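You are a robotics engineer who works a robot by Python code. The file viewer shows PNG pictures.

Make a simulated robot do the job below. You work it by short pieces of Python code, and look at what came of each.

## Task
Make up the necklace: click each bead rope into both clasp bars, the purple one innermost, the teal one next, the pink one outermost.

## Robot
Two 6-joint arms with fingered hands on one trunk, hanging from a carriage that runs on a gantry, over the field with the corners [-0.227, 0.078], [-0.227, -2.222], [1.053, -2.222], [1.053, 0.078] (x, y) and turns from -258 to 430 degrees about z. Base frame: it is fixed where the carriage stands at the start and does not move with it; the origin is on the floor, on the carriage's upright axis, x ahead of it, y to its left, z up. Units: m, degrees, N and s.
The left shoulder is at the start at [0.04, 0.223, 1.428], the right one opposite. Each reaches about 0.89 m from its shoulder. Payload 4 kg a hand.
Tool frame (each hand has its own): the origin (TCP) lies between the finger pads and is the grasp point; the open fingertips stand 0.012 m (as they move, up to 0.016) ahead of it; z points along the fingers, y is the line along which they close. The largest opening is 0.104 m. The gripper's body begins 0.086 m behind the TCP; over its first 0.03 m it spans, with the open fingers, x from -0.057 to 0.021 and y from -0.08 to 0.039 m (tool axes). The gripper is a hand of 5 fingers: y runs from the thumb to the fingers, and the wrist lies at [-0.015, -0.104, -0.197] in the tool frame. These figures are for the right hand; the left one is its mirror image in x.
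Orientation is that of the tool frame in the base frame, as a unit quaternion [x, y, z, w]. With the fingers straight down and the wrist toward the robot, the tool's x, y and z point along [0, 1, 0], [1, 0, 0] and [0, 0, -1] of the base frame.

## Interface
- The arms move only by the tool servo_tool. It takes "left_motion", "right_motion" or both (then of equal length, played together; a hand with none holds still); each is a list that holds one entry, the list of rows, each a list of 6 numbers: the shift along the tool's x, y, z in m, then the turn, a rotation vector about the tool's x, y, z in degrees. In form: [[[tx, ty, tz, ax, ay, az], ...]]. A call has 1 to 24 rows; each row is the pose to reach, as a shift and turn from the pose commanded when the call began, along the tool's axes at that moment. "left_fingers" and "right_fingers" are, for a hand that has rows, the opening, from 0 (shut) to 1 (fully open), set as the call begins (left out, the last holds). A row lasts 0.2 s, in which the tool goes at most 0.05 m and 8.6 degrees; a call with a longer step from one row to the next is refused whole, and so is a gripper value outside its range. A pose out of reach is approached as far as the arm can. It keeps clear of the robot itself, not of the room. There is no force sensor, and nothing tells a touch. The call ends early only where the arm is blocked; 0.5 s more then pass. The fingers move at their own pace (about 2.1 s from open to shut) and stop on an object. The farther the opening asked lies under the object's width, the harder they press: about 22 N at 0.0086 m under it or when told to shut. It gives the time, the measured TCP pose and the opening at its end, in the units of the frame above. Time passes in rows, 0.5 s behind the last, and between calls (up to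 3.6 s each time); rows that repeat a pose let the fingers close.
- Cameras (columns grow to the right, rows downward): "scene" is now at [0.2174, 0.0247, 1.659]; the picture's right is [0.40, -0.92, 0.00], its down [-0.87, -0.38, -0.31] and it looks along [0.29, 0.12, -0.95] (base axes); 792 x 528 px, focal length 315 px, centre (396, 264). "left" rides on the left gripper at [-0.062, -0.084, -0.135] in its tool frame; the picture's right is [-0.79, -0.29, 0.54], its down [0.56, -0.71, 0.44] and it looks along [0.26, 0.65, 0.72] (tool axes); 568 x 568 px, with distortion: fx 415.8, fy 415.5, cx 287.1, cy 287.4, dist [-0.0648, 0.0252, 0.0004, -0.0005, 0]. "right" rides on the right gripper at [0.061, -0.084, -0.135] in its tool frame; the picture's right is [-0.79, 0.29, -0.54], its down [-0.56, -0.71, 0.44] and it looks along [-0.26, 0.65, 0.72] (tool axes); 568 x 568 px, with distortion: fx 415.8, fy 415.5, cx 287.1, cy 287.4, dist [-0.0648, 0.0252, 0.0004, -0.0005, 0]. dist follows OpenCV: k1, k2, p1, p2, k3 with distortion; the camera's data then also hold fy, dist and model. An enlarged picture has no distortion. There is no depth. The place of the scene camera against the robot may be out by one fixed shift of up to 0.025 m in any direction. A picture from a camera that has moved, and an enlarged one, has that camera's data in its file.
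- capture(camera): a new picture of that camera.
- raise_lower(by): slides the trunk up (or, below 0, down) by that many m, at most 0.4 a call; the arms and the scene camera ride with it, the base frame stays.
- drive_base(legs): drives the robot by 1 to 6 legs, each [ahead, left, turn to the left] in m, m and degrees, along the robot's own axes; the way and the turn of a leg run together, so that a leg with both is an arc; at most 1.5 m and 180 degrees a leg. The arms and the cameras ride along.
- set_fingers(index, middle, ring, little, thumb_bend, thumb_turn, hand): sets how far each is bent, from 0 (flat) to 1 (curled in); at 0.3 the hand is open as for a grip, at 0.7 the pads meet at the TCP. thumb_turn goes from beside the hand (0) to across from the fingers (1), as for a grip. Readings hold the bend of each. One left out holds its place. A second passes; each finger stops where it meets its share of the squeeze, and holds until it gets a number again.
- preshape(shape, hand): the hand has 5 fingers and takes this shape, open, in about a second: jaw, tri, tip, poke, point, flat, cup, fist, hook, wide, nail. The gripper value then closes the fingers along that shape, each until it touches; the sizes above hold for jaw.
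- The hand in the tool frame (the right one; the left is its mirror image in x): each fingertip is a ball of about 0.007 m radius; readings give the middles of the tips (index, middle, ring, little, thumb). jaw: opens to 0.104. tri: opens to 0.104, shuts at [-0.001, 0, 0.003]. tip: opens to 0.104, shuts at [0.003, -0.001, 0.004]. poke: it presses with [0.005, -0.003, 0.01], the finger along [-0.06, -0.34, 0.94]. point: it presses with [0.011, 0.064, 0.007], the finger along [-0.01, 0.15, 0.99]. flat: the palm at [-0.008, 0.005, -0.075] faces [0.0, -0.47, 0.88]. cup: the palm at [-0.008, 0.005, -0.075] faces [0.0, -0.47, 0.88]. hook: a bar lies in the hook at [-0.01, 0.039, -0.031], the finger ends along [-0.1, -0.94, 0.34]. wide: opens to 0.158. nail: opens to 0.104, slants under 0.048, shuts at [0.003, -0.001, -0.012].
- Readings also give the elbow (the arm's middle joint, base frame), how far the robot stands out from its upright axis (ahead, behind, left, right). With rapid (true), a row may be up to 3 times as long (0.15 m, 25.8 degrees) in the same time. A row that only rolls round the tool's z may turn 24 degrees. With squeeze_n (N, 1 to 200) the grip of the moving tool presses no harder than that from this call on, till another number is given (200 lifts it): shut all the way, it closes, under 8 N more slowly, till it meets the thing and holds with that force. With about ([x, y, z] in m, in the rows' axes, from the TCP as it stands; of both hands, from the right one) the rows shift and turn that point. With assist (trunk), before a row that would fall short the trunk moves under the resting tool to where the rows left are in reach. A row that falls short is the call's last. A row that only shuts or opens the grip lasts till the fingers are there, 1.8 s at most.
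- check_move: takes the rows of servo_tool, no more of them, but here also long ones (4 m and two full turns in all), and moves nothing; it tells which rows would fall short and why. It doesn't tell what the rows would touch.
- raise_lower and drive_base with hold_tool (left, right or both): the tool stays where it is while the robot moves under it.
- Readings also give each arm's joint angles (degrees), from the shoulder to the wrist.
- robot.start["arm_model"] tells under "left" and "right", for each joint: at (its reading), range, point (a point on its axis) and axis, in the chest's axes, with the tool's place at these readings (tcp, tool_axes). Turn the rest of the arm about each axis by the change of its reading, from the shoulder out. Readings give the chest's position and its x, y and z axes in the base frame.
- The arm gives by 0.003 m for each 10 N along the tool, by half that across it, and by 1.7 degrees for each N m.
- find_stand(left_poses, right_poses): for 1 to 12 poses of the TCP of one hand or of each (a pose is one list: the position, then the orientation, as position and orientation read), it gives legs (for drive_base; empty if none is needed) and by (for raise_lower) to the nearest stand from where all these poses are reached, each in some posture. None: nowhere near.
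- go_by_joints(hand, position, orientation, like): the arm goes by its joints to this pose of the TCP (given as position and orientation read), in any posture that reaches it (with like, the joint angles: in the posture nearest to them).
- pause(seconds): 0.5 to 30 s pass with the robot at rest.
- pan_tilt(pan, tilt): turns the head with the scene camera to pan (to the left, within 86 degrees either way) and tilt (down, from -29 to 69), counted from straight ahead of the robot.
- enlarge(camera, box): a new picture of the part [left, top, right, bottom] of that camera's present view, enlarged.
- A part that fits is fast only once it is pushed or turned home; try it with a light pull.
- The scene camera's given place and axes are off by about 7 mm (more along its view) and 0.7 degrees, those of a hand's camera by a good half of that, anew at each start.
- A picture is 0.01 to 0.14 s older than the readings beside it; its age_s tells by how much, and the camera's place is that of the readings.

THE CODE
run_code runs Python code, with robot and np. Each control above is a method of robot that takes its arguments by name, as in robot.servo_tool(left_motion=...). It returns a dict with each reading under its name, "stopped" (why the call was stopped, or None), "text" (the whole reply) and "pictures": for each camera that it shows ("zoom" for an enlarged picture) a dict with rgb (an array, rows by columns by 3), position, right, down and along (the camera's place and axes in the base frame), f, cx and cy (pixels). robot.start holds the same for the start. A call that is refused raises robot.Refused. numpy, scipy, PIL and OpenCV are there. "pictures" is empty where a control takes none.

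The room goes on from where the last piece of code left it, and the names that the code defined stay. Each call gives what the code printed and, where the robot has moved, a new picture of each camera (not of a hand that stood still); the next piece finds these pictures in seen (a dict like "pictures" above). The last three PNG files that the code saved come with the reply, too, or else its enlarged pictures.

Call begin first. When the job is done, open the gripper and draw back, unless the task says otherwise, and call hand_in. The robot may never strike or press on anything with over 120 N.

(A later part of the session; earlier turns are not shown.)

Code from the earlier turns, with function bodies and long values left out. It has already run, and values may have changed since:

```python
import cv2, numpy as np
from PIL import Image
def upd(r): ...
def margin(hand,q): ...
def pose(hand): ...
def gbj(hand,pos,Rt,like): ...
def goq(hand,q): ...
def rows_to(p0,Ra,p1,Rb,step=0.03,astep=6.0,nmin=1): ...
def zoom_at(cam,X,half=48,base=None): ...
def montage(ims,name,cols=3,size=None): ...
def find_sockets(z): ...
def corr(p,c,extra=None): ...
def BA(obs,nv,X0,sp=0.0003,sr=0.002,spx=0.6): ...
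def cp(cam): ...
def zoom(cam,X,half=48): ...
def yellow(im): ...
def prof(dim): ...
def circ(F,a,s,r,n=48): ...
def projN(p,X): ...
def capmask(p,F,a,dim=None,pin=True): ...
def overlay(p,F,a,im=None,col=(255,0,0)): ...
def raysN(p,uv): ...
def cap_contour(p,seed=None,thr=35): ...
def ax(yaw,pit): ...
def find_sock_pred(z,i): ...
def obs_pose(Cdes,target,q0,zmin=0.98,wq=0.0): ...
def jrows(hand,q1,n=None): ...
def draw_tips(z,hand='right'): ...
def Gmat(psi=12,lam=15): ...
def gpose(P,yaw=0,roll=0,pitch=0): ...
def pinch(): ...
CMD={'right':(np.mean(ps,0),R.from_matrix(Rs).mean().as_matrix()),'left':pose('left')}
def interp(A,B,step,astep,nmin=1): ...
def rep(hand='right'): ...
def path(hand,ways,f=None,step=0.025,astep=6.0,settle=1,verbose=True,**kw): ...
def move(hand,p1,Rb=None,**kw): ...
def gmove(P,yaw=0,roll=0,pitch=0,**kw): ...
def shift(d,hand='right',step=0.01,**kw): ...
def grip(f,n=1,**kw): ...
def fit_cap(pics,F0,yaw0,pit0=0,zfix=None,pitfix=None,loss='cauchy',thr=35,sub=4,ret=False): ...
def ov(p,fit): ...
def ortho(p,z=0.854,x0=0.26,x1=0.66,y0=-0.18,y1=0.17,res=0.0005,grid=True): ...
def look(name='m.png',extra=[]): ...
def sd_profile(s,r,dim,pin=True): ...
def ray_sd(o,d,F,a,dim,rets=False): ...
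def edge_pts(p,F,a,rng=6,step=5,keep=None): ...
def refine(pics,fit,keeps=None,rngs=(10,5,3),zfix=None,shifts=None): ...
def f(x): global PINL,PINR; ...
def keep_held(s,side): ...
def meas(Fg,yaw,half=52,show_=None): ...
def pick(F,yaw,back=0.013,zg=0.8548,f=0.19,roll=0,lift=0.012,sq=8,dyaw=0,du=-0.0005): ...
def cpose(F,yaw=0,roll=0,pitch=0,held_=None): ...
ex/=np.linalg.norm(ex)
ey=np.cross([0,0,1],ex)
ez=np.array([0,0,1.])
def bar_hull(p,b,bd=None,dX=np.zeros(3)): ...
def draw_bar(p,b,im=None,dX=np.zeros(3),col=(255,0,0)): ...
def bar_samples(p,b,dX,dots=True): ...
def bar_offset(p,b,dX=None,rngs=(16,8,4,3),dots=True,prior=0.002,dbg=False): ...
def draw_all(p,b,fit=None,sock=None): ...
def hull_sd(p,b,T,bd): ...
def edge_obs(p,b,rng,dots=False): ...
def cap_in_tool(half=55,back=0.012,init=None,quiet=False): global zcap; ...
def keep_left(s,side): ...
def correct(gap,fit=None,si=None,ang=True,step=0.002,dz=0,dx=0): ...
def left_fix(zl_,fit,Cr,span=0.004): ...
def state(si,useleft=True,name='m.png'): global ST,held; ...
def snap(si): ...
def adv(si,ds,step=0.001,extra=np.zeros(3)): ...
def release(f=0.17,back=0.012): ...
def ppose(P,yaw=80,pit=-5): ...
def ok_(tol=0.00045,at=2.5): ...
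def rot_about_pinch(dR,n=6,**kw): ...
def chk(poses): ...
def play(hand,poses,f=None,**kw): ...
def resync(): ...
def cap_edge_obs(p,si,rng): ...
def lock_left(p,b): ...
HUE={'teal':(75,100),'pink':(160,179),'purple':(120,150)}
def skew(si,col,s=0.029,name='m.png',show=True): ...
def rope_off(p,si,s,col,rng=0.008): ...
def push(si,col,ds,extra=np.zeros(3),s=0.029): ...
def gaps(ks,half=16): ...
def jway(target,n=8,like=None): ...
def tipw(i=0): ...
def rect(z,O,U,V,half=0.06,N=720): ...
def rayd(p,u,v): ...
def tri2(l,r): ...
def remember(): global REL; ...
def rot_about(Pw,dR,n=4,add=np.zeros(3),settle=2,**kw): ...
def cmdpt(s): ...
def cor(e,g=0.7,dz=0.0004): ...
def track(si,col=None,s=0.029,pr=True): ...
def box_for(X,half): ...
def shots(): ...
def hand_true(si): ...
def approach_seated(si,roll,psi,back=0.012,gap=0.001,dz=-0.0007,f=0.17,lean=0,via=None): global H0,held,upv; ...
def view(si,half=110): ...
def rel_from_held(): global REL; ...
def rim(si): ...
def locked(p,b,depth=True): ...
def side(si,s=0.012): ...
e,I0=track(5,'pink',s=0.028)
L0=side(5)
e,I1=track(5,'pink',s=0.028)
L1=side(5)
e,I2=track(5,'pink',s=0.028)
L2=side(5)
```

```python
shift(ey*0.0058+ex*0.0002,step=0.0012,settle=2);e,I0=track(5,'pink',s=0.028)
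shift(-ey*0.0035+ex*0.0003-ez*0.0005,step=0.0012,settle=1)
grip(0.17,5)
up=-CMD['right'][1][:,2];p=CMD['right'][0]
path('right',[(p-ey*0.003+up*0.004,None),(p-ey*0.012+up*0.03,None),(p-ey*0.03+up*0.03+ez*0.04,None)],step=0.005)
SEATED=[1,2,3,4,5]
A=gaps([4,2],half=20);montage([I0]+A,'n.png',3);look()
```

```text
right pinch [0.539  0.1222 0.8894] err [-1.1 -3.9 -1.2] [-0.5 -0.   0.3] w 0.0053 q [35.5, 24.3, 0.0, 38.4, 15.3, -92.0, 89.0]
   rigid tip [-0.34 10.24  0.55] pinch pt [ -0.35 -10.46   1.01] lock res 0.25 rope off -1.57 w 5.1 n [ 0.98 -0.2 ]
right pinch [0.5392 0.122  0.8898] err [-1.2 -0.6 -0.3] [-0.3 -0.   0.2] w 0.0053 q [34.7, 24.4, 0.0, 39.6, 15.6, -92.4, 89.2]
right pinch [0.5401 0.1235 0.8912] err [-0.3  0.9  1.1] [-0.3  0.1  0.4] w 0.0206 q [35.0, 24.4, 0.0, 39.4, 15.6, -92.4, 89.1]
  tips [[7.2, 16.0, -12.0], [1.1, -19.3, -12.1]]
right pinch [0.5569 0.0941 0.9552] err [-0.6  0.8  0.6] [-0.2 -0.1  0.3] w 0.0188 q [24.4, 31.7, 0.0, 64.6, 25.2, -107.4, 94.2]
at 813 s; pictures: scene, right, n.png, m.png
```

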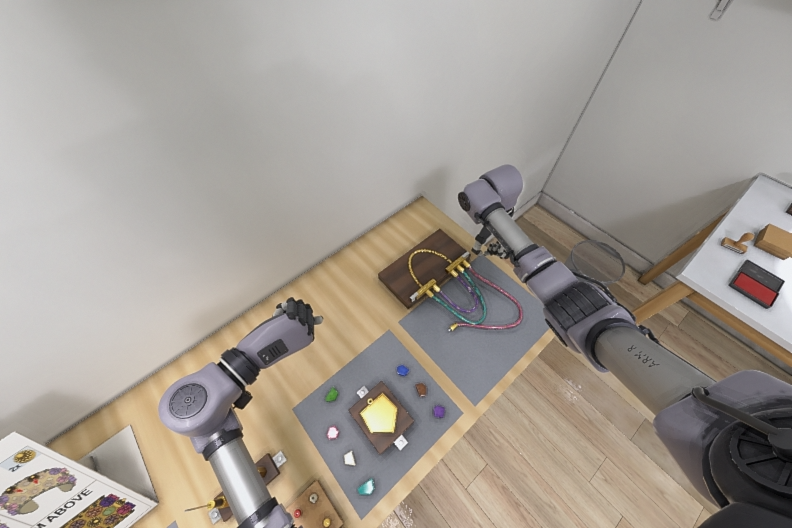

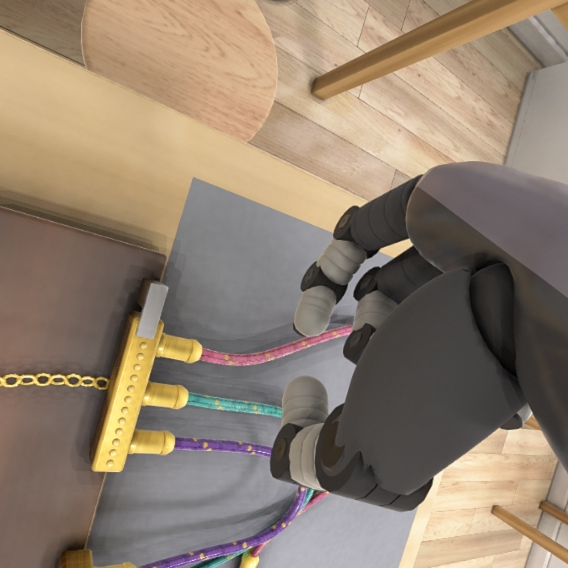

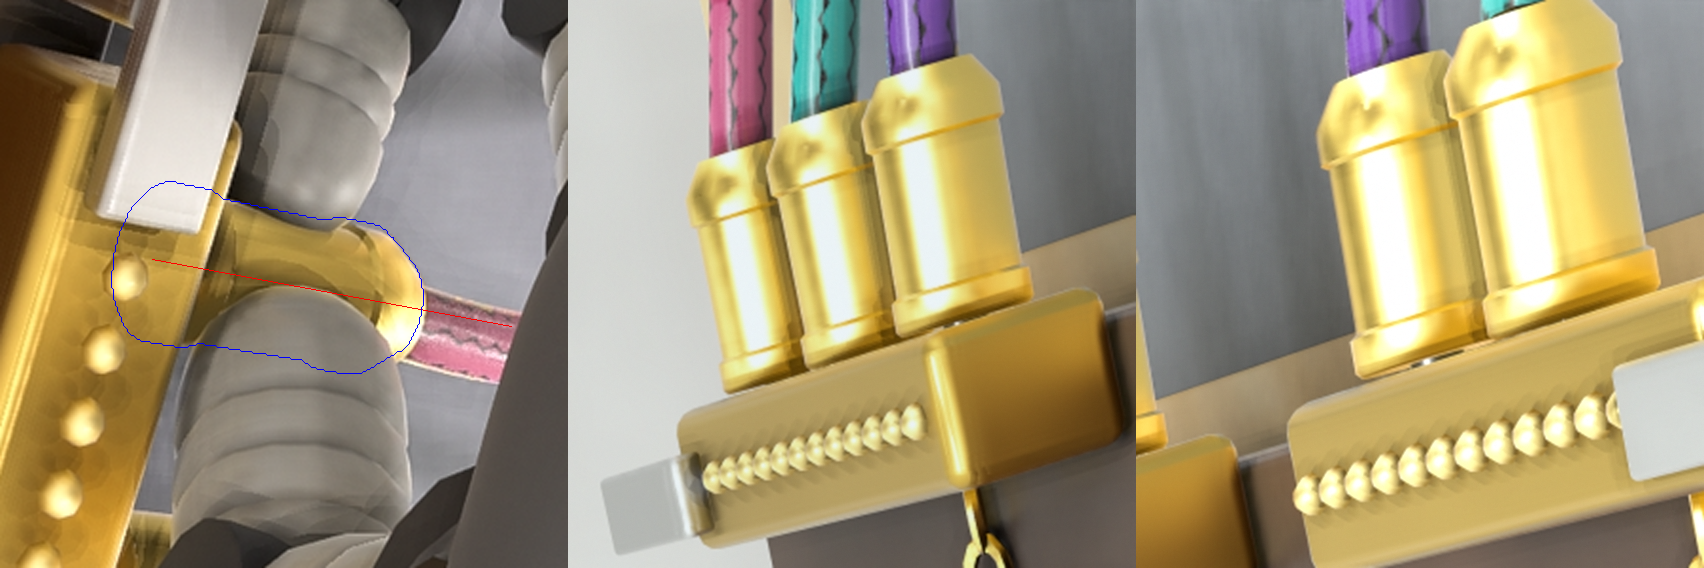

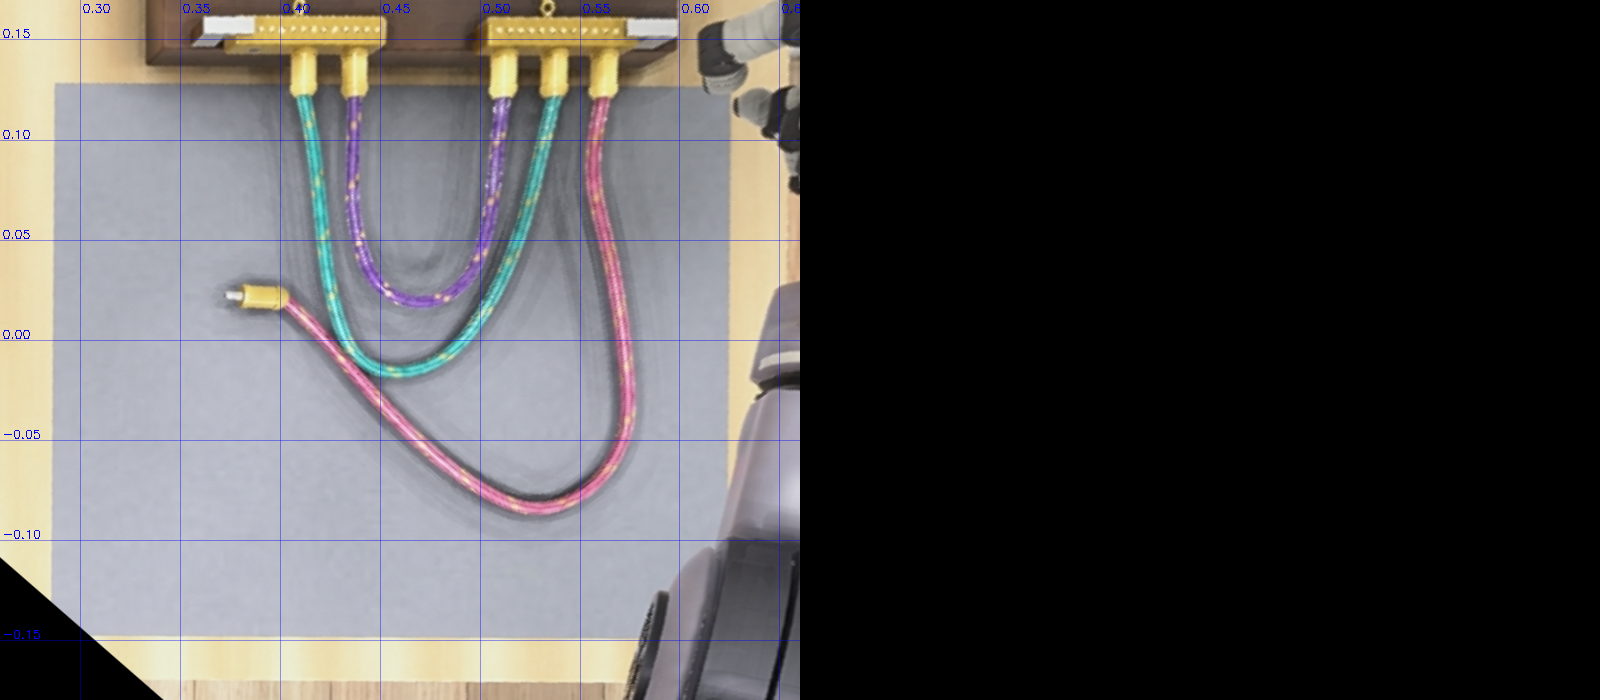

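```python
path('right',[gpose((0.52,0.02,0.95),0,10),gpose((0.48,-0.04,0.94),35,0)],step=0.02,settle=0)
upd(robot.preshape(shape='point',hand='right'))
W=[ppose((0.484,-0.034,0.905),50),ppose((0.483,-0.034,0.885),55)]
chk(W+[ppose((0.483,-0.034,0.858),55),ppose((0.44,-0.07,0.858),55)])
path('right',W,step=0.015,settle=2);print(tipw().round(4))
look(extra=[cp('right')])
```

```text
right pinch [ 0.4818 -0.0392  0.9409] err [1.9 0.7 0.9] [-0.1 -0.3  0.2] w 0.0188 q [-23.1, 20.3, 0.0, 113.9, -18.2, -82.8, 81.2]
5 every row is in reach (array([-42.4,  17. ,   0. , 115.1, -14.4, -50.4,  55.9]), 0.0)
right pinch [ 0.4532 -0.0881  0.9024] err [0.2 0.7 0.1] [-0.   0.   0.3] w 0.096 q [-39.9, 29.7, 0.0, 116.5, -5.3, -54.9, 60.5]
[ 0.4825 -0.0328  0.8845]
at 820 s; pictures: scene, right, m.png
```

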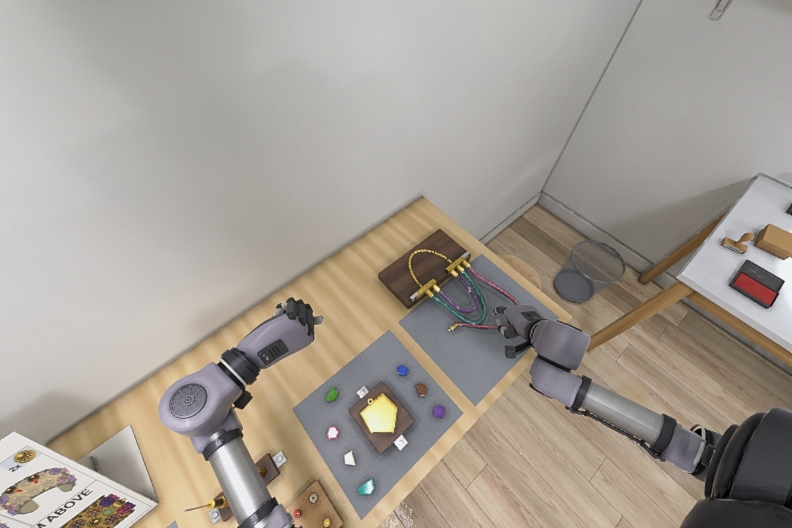

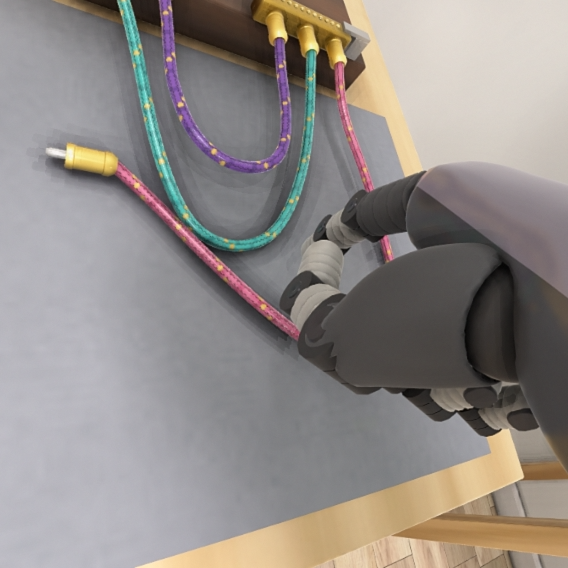

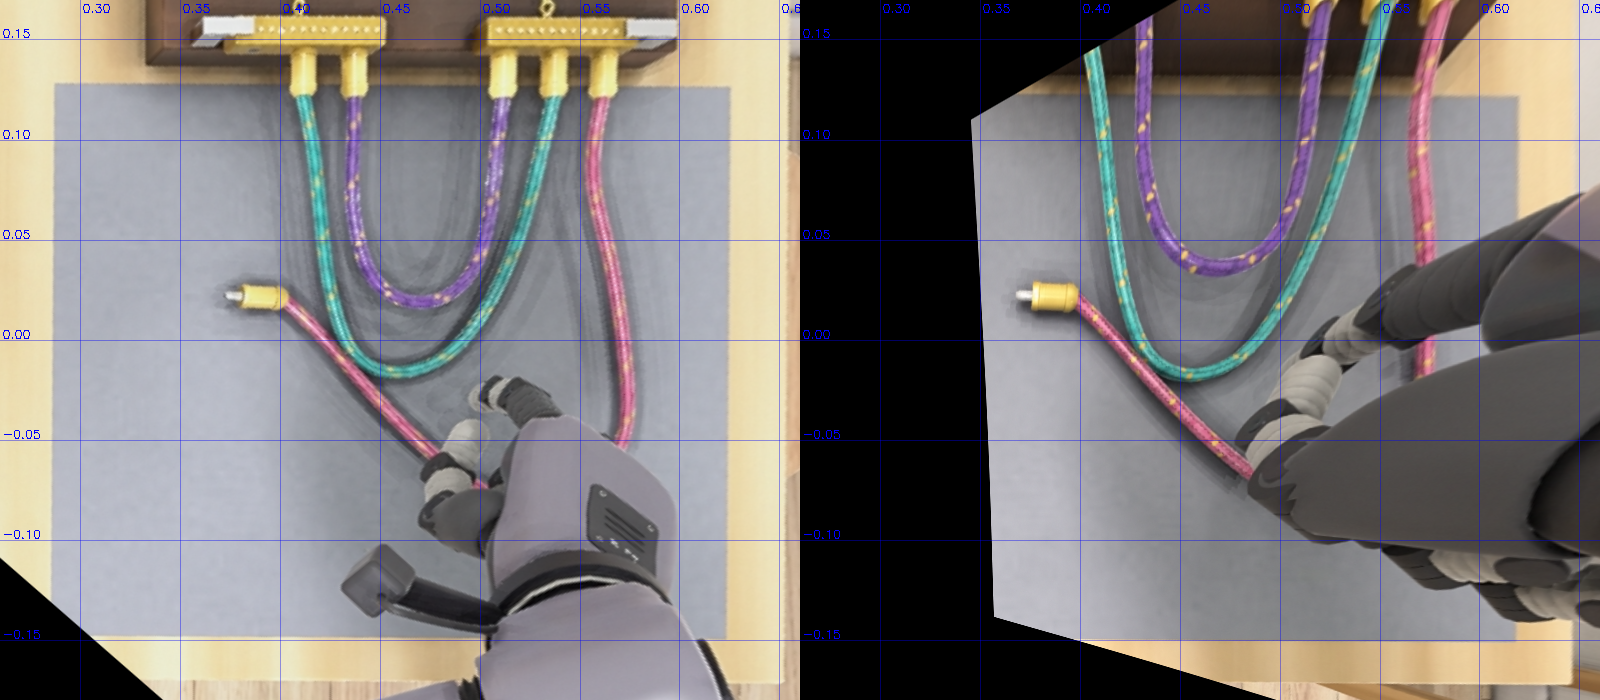

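```python
path('right',[ppose((0.481,-0.036,0.858),55)],step=0.006,settle=2);print(tipw().round(4))
path('right',[ppose((0.455,-0.046,0.8577),55)],step=0.004,settle=1);print(tipw().round(4));a=cp('right')
path('right',[ppose((0.43,-0.053,0.8577),55)],step=0.004,settle=2);print(tipw().round(4))
look(extra=[a,cp('right')])
```

```text
right pinch [ 0.4506 -0.0901  0.8752] err [-0.4  0.7 -0.1] [-0.   0.   0.2] w 0.096 q [-37.8, 25.4, 0.0, 111.3, -7.2, -51.3, 57.7]
[ 0.48   -0.0349  0.8573]
right pinch [ 0.4258 -0.0999  0.8756] err [0.9 0.9 0.6] [-0.2 -0.1  0.2] w 0.096 q [-38.6, 19.9, 0.0, 113.3, -10.9, -52.2, 55.2]
[ 0.4553 -0.0447  0.8576]
right pinch [ 0.4004 -0.1071  0.8745] err [ 0.4  0.7 -0.5] [-0.   0.   0.2] w 0.096 q [-39.0, 14.2, 0.0, 114.7, -14.3, -52.8, 52.2]
[ 0.4298 -0.0519  0.8566]
at 826 s; pictures: scene, right, m.png
```

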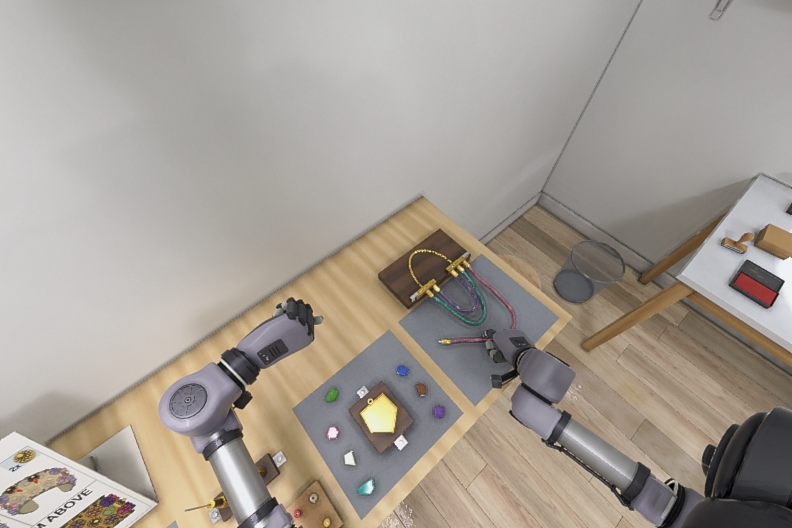

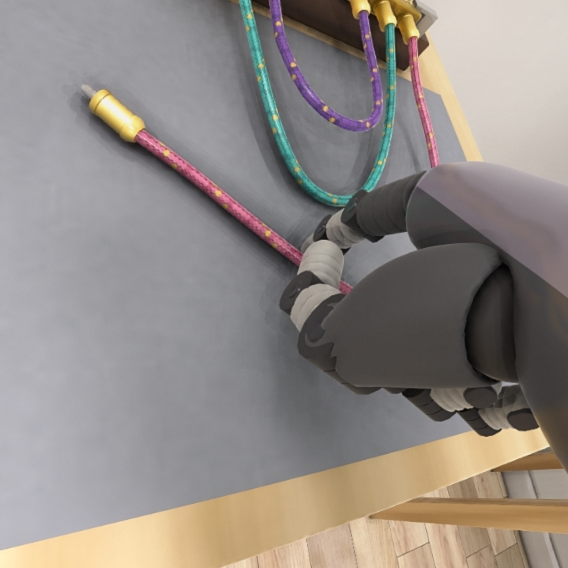

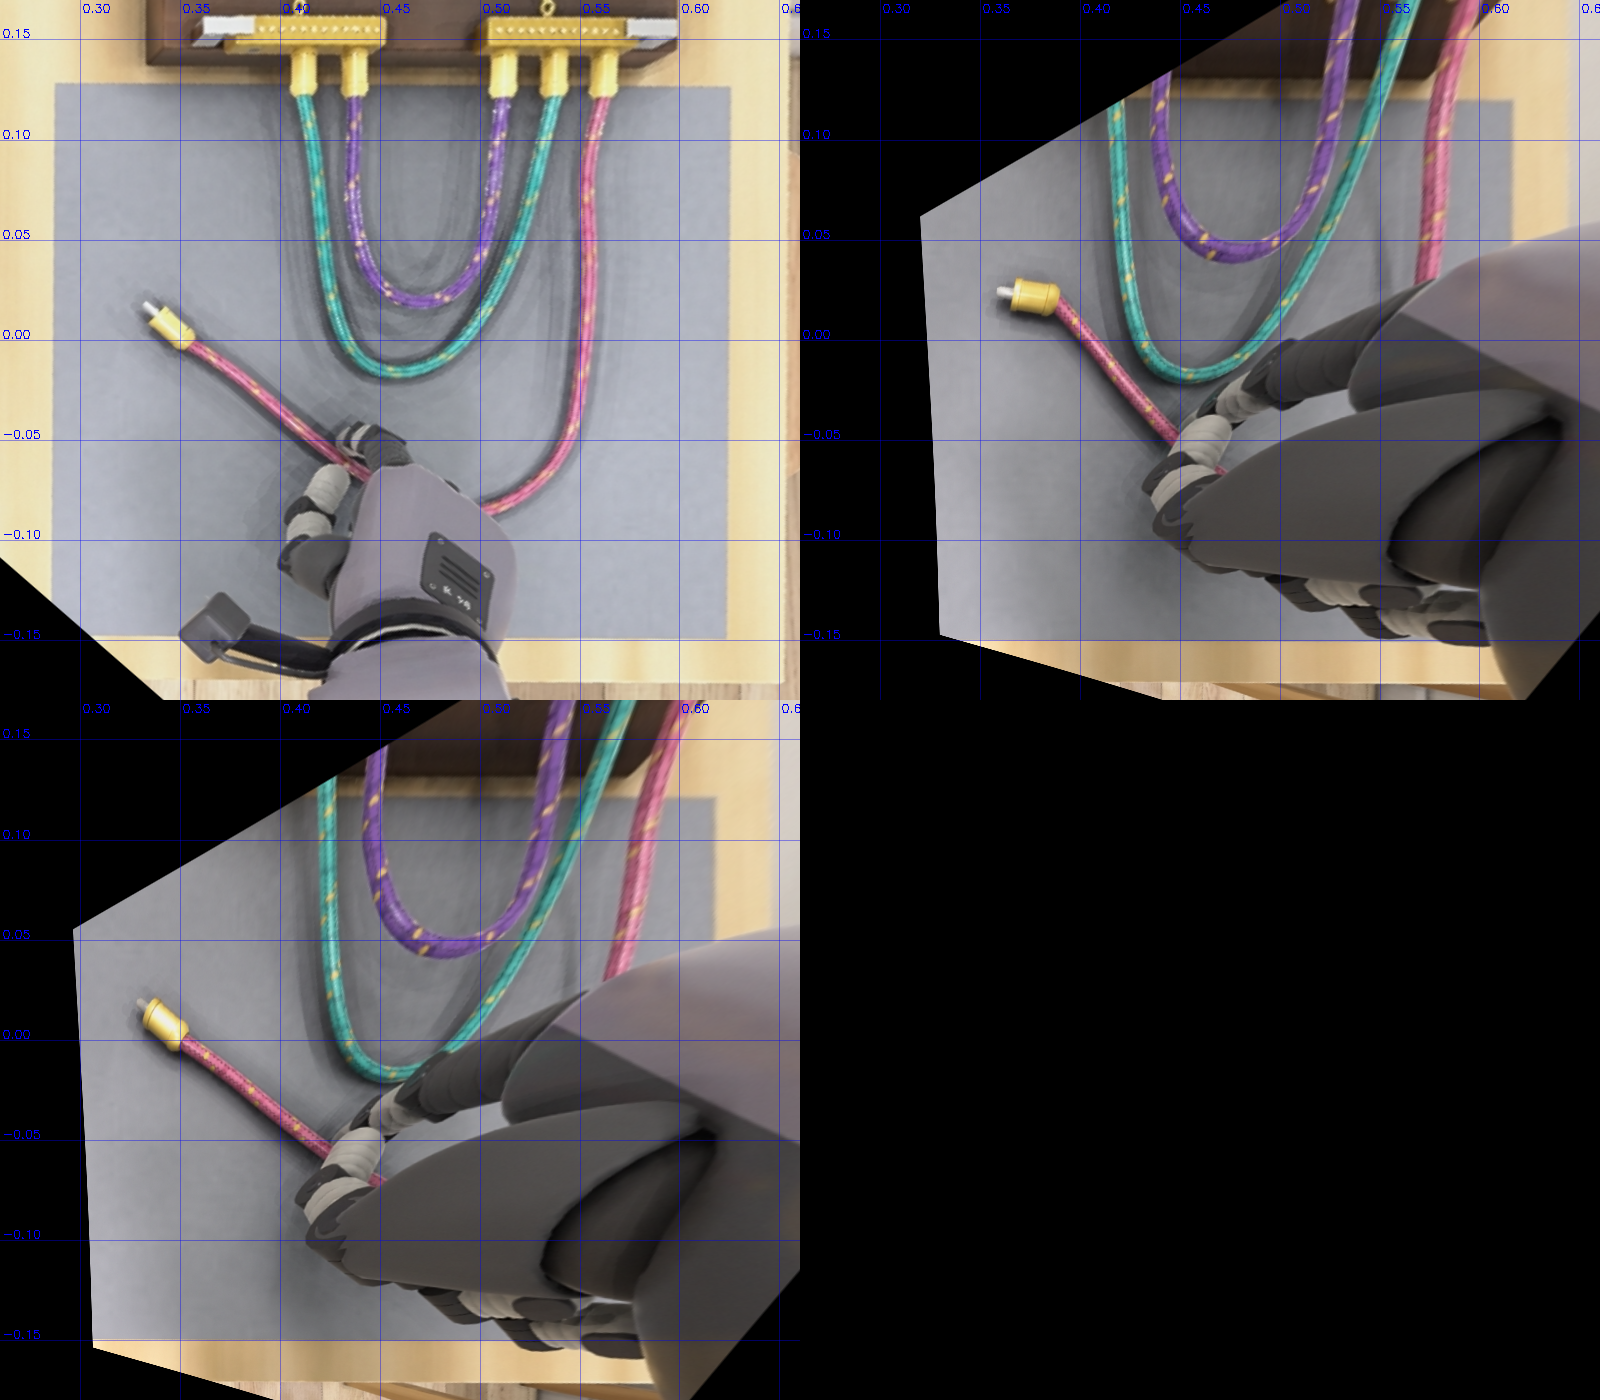

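```python
path('right',[ppose((0.446,-0.044,0.858),55)],step=0.002,settle=2);print(tipw().round(4));a=cp('right')
path('right',[ppose((0.462,-0.042,0.858),55)],step=0.002,settle=3);print(tipw().round(4))
look(extra=[a,cp('right')])
```

```text
right pinch [ 0.4166 -0.0986  0.8768] err [0.6 0.2 1.5] [-0.   0.   0.2] w 0.096 q [-38.0, 17.8, 0.0, 113.8, -11.8, -53.1, 53.7]
[ 0.446  -0.0434  0.8589]
right pinch [ 0.4321 -0.0957  0.8752] err [ 0.1  1.1 -0.1] [-0.   0.   0.2] w 0.096 q [-38.2, 21.5, 0.0, 112.8, -9.7, -52.2, 55.8]
[ 0.4615 -0.0405  0.8573]
at 831 s; pictures: scene, right, m.png
```

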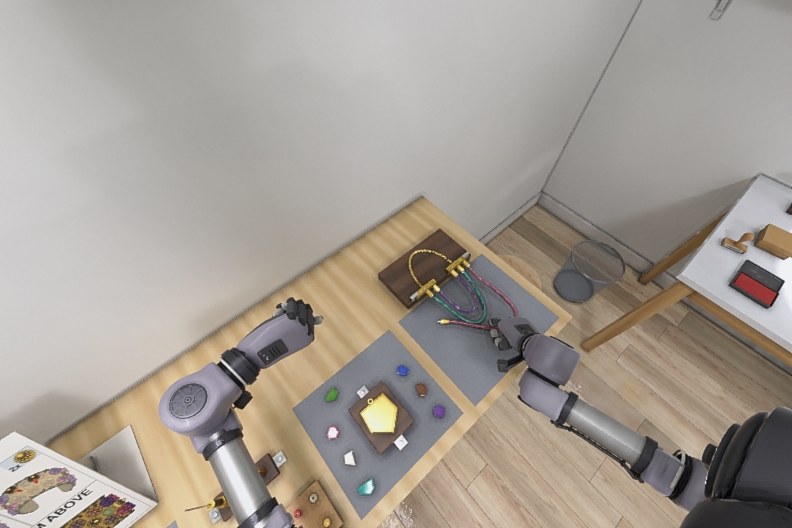

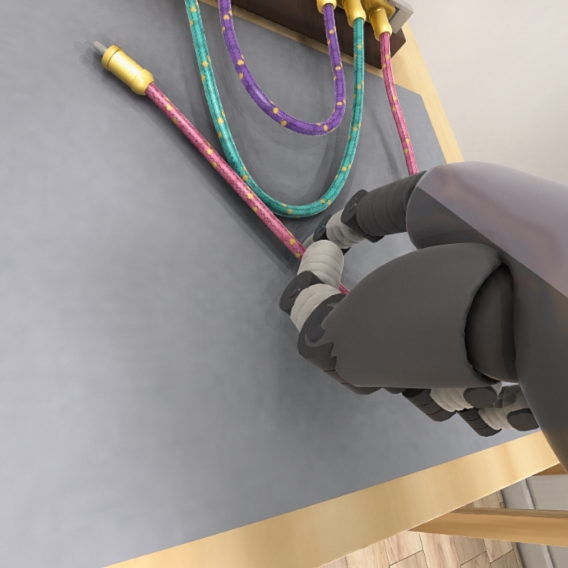

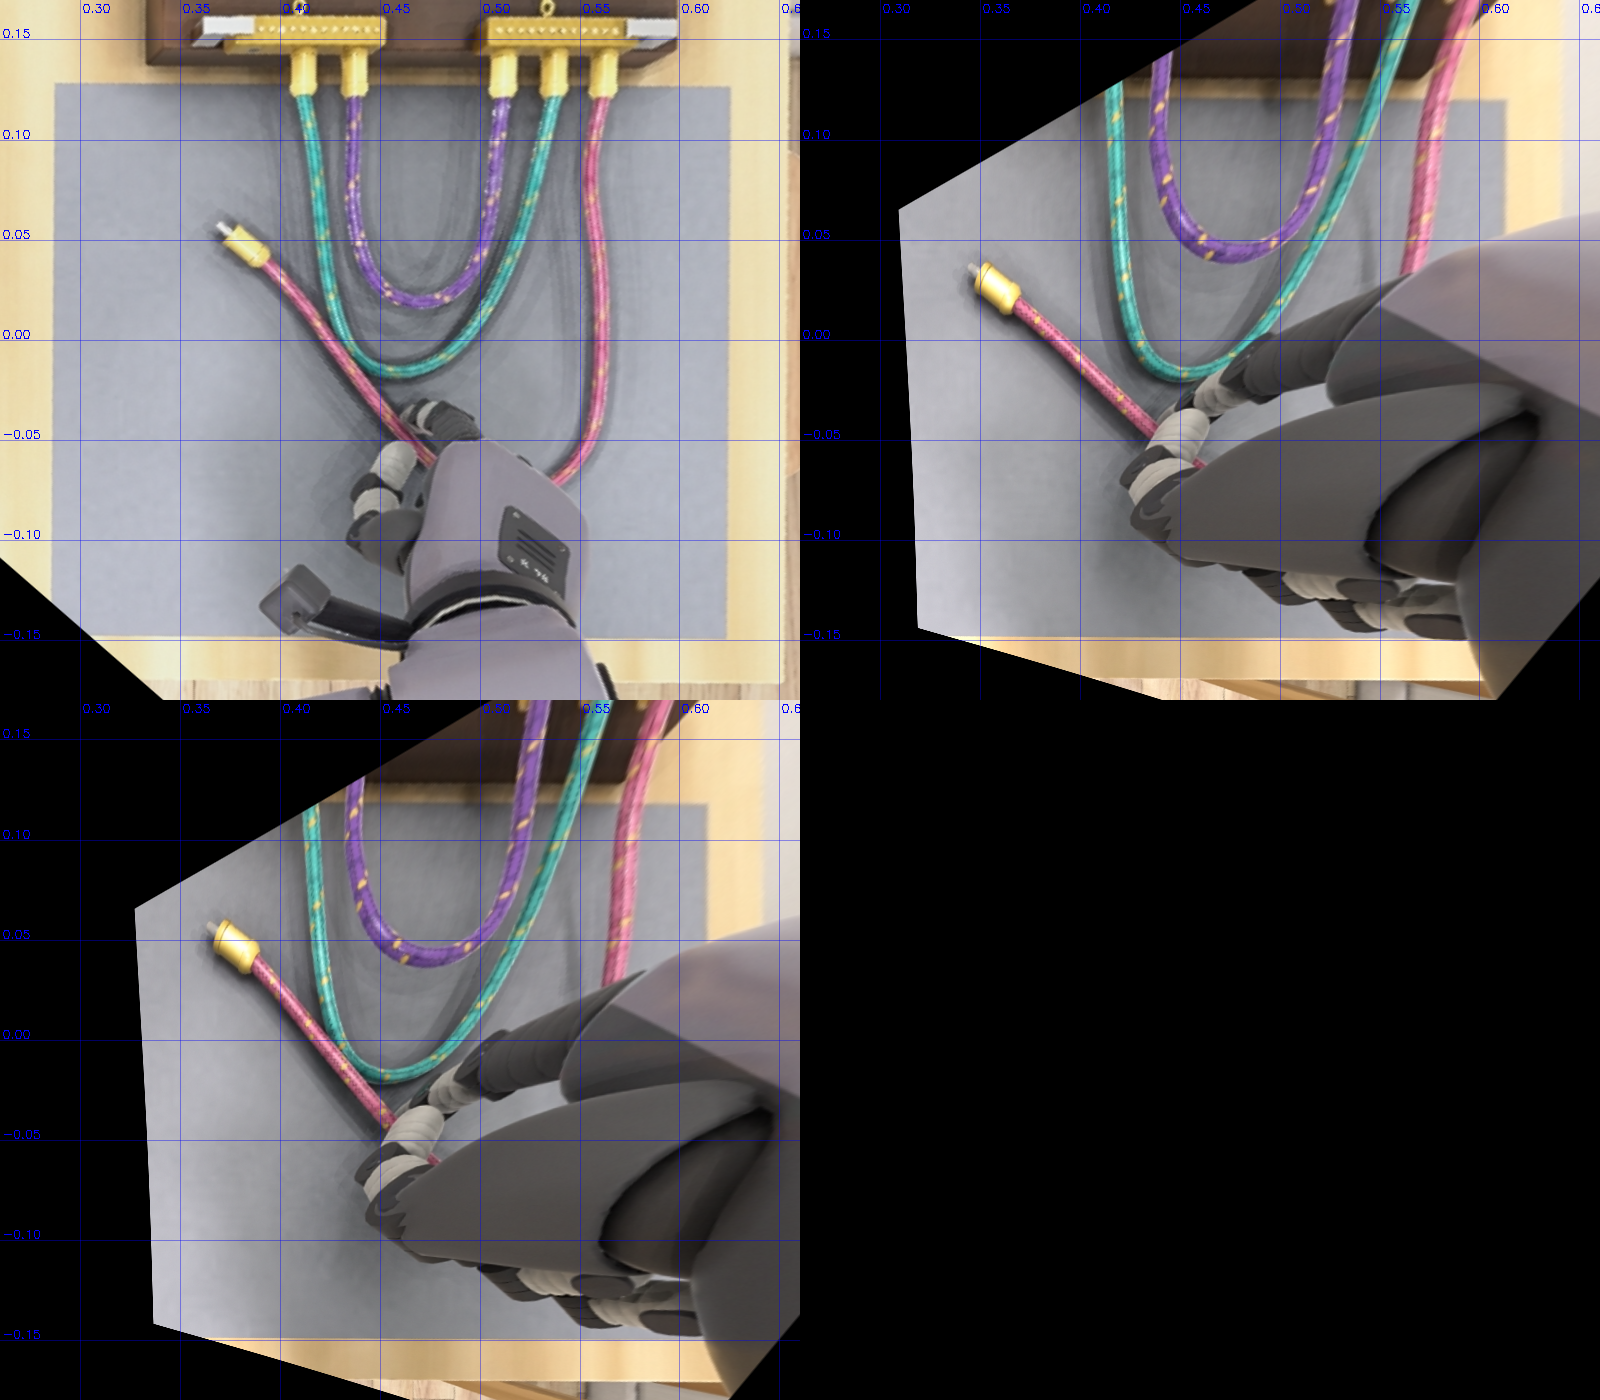

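```python
path('right',[ppose((0.467,-0.039,0.859),55)],step=0.002,settle=1,verbose=False)
path('right',[ppose((0.468,-0.038,0.905),55)],step=0.008,settle=0,verbose=False)
path('right',[ppose((0.384,0.055,0.905),70)],step=0.015,settle=2);print(tipw().round(4))
look(extra=[cp('right')])
```

```text
right pinch [ 0.3698 -0.0058  0.9214] err [ 0.8 -0.1 -0.9] [-0.3 -0.2  0.4] w 0.096 q [-22.4, 11.2, 0.0, 117.5, -3.8, -66.1, 26.8]
[0.3838 0.0552 0.9032]
at 836 s; pictures: scene, right, m.png
```

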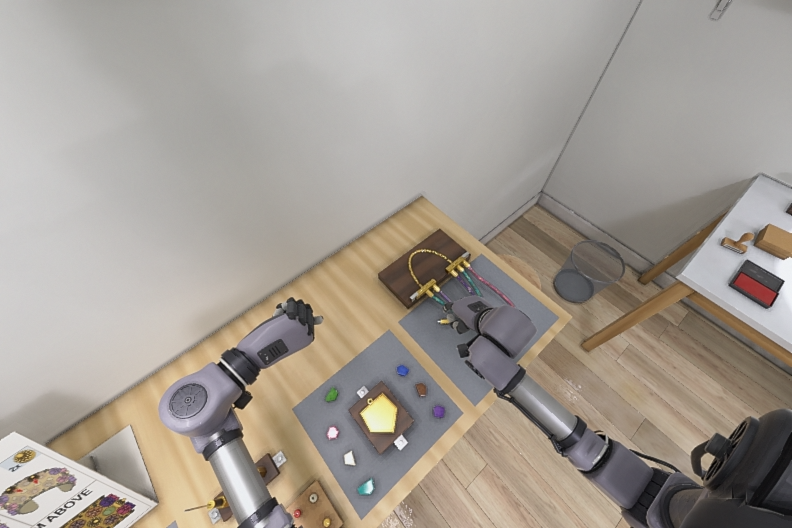

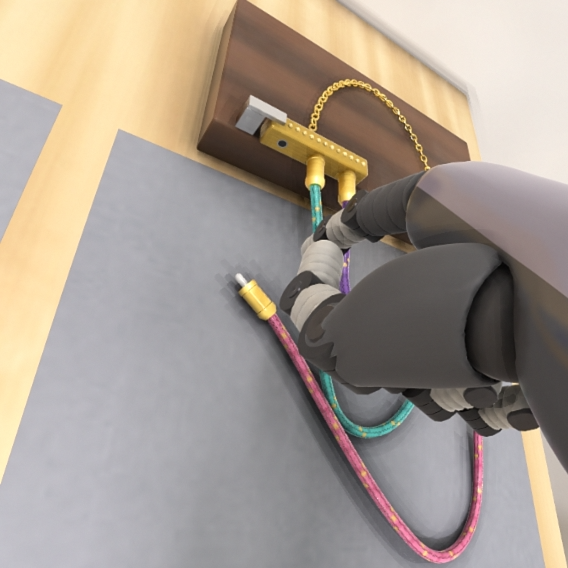

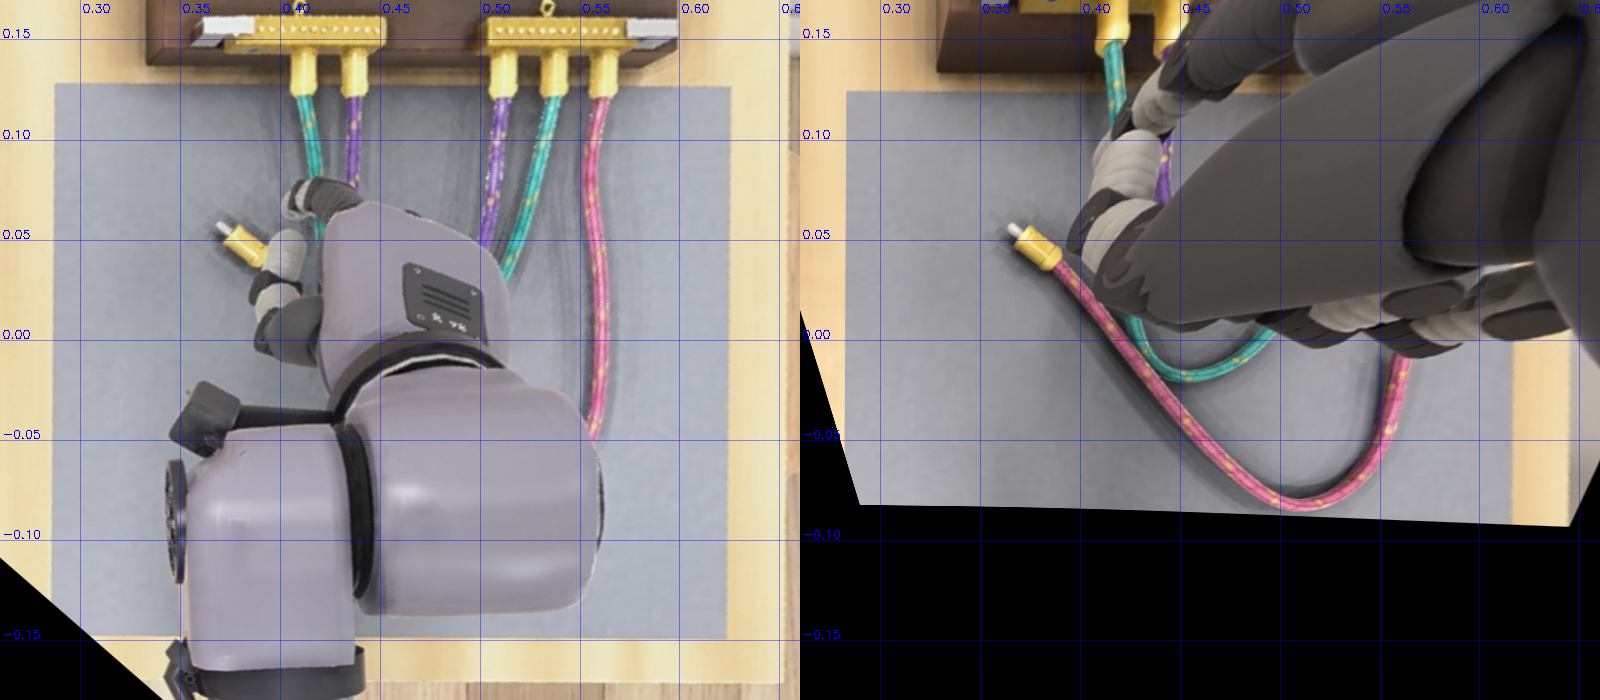

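```python
path('right',[ppose((0.384,0.063,0.885),70),ppose((0.384,0.063,0.8582),70)],step=0.006,settle=2);print(tipw().round(4))
def arc(J,th,r=0.018,o=0.0125):
    t=np.radians(th);return (J[0]-r*np.sin(t)+o*np.cos(t),J[1]+r*np.cos(t)+o*np.sin(t),0.8582)
J=np.array([0.387,0.039])
path('right',[ppose(arc(J-np.array([1,1])*0.00004*(th-50),th),70) for th in (55,70,85,100)],step=0.003,settle=2);print(tipw().round(4))
look(extra=[cp('right')]);Image.fromarray(zoom('left',np.array([0.38,0.07,0.856]),70)['rgb']).save('l.png')
```

```text
right pinch [0.3693 0.0023 0.8762] err [ 0.3 -0.   0.7] [-0.3 -0.2  0.3] w 0.096 q [-20.2, 9.1, 0.0, 107.8, -5.3, -58.3, 26.3]
[0.3834 0.0632 0.858 ]
right pinch [ 0.3502 -0.0145  0.875 ] err [ 0.1 -0.  -0.5] [-0.3 -0.2  0.3] w 0.096 q [-22.9, 5.2, 0.0, 110.0, -8.5, -57.8, 25.2]
[0.3643 0.0464 0.8568]
at 841 s; pictures: scene, right, m.png, l.png
```

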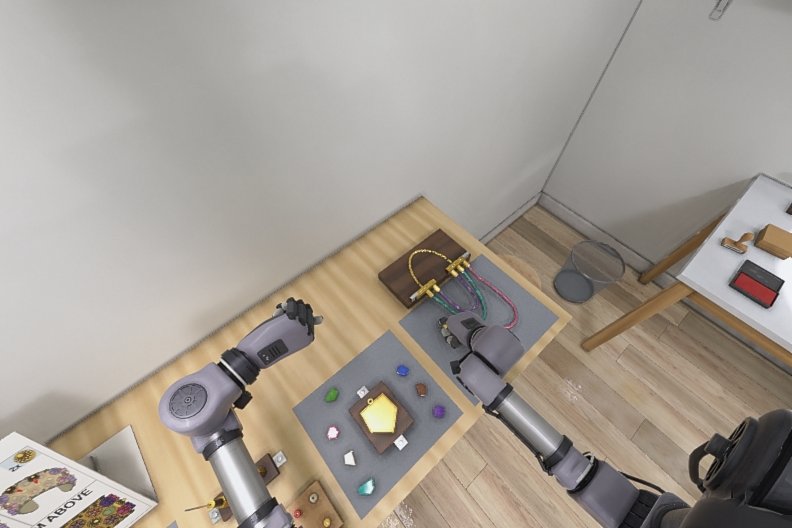

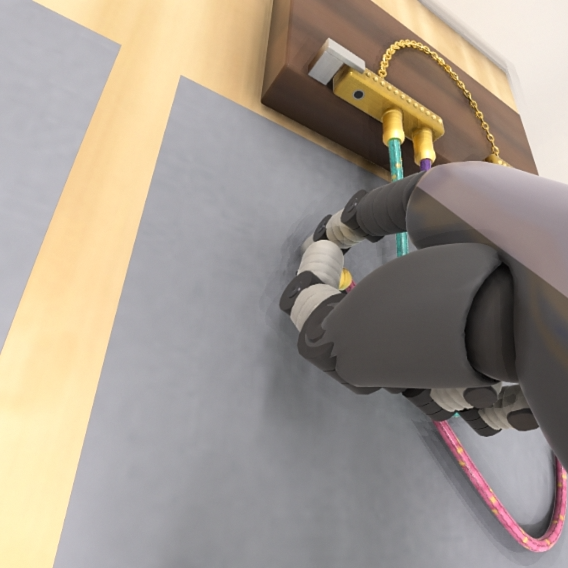

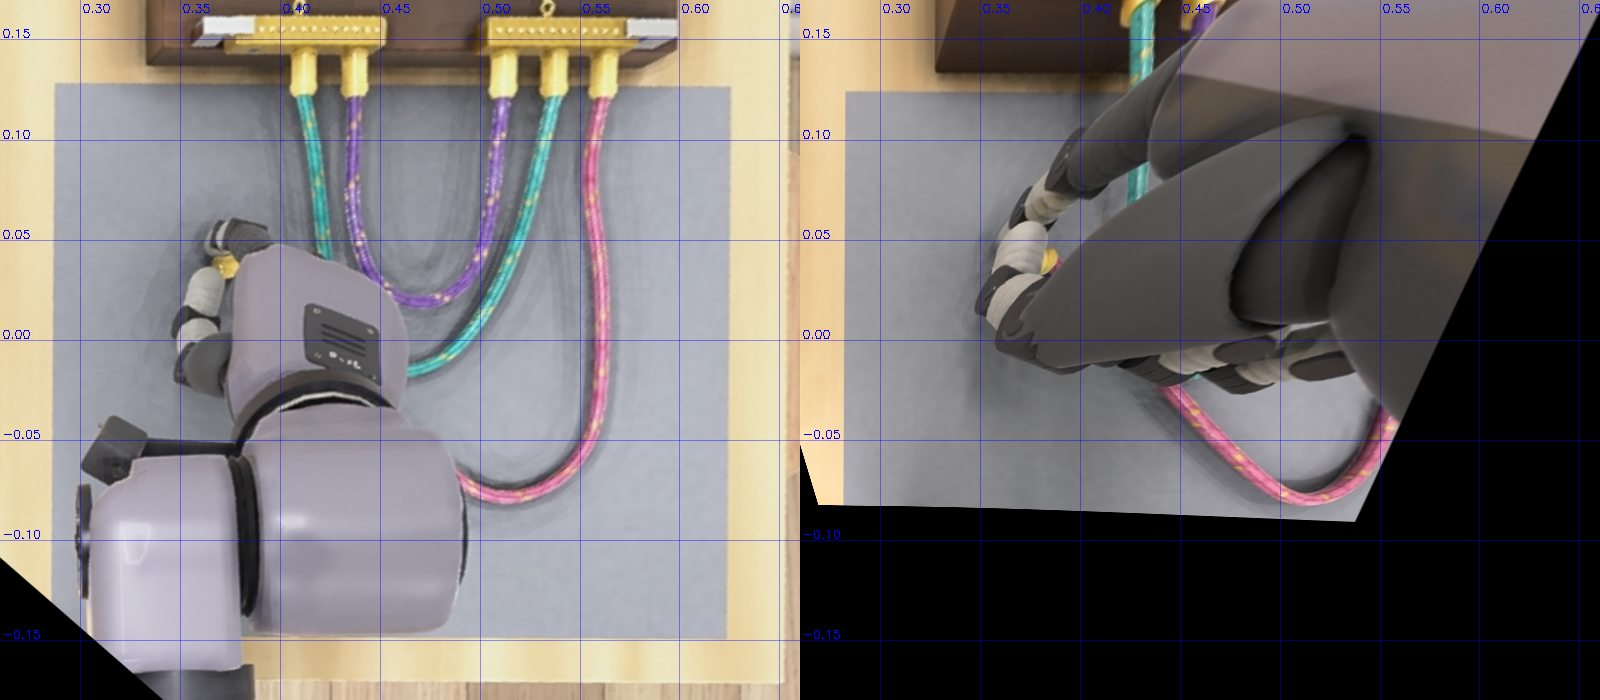

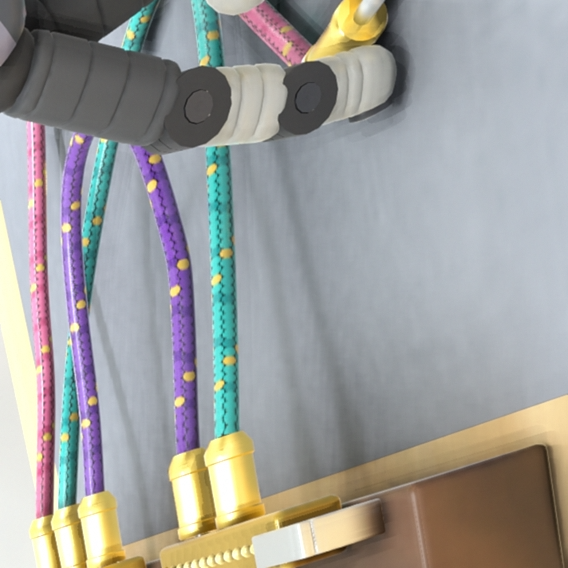

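```python
J=np.array([0.384,0.0365])
path('right',[ppose(arc(J-np.array([1,1])*0.00006*(th-100),th),70) for th in (112,125,140)],step=0.003,settle=2);print(tipw().round(4))
p_=tipw()
path('right',[ppose(p_+[-0.004,0.004,0.002],70),ppose(p_+[-0.004,0.004,0.04],70),ppose((0.41,0.0,0.91),70)],step=0.01,settle=2)
look(extra=[cp('right')])
```

```text
right pinch [ 0.346  -0.0324  0.8747] err [ 0.5 -0.1 -0.8] [-0.3 -0.2  0.3] w 0.096 q [-25.9, 4.5, 0.0, 111.9, -9.3, -56.7, 25.4]
[0.3601 0.0285 0.8565]
right pinch [ 0.395  -0.0605  0.9262] err [-0.   0.2 -1.1] [-0.3 -0.2  0.3] w 0.096 q [-34.4, 21.2, 0.0, 123.0, -0.9, -60.2, 36.1]
at 846 s; pictures: scene, right, m.png
```

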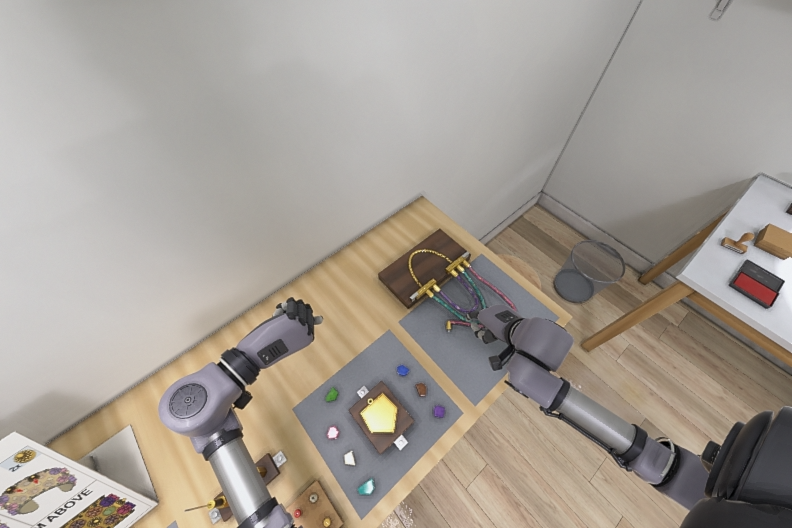

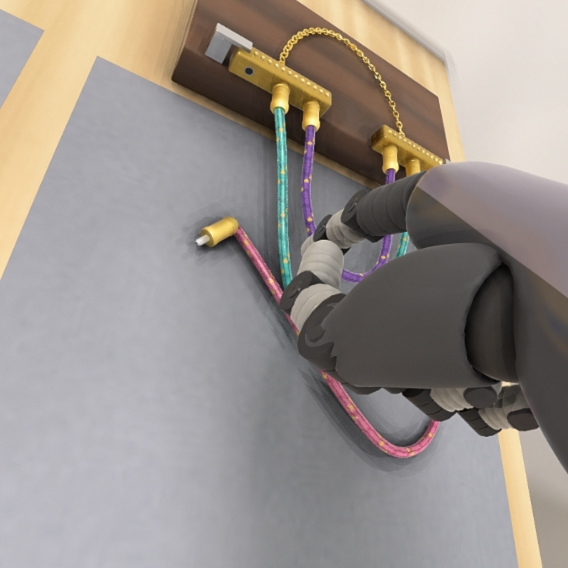

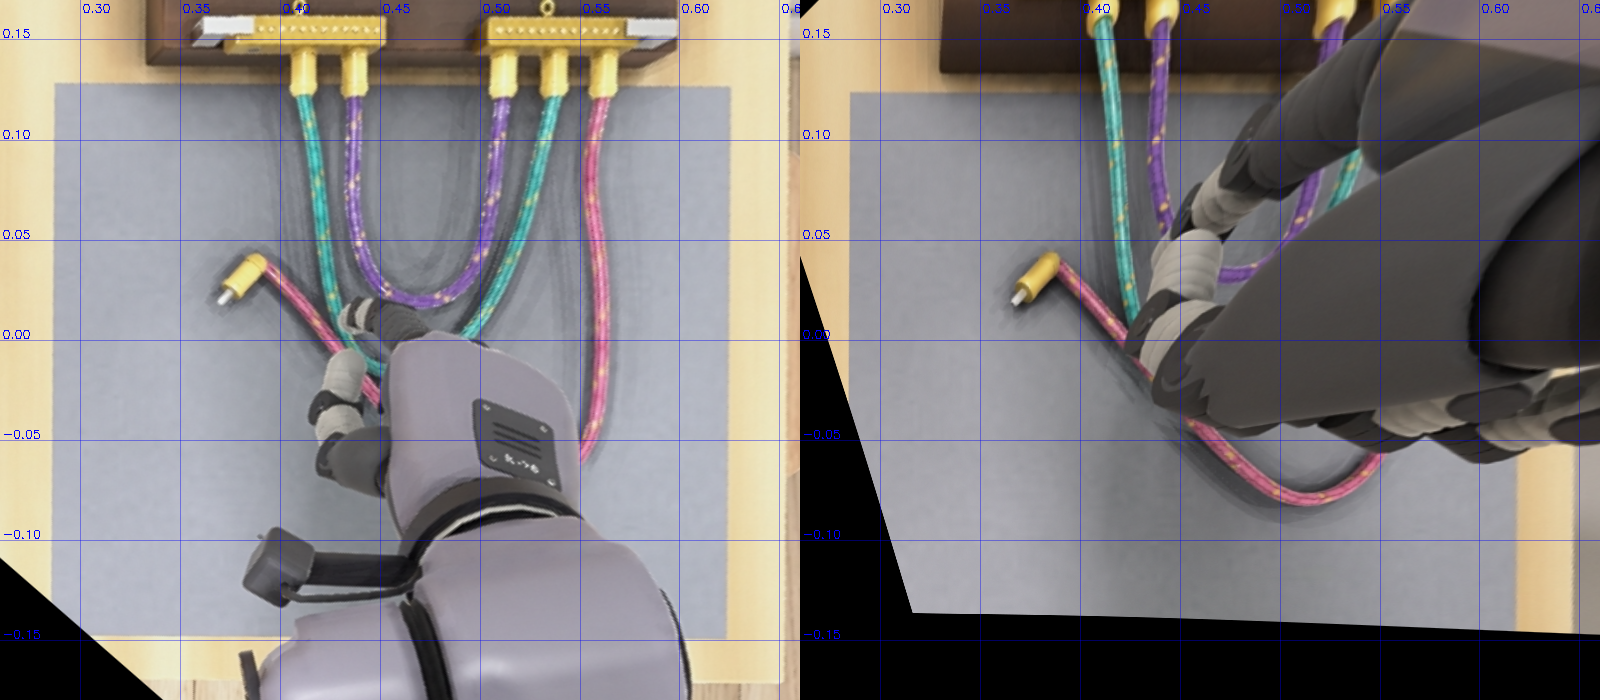

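```python
path('right',[ppose((0.478,-0.038,0.90),55),ppose((0.478,-0.038,0.858),55)],step=0.008,settle=2);print(tipw().round(4))
path('right',[ppose((0.455,-0.046,0.8577),55),ppose((0.428,-0.054,0.8577),55)],step=0.004,settle=2);print(tipw().round(4));a=cp('right')
path('right',[ppose((0.446,-0.045,0.858),55),ppose((0.456,-0.041,0.858),55)],step=0.002,settle=3);print(tipw().round(4))
look(extra=[a,cp('right')])
```

```text
right pinch [ 0.4467 -0.0934  0.8761] err [-1.3 -0.5  0.8] [0.1 0.1 0.4] w 0.096 q [-38.4, 25.0, 0.0, 111.7, -7.7, -50.9, 57.7]
[ 0.4758 -0.0379  0.8583]
right pinch [ 0.3992 -0.1075  0.8753] err [1.3 1.3 0.3] [ 0.1 -0.   0.4] w 0.096 q [-39.1, 13.6, 0.0, 115.0, -14.6, -52.6, 51.8]
[ 0.4285 -0.0521  0.8575]
right pinch [ 0.4269 -0.0954  0.8742] err [ 0.9  0.5 -1.1] [0.2 0.1 0.4] w 0.096 q [-37.8, 19.9, 0.0, 112.9, -10.5, -52.2, 54.7]
[ 0.4561 -0.0399  0.8565]
at 857 s; pictures: scene, right, m.png
```

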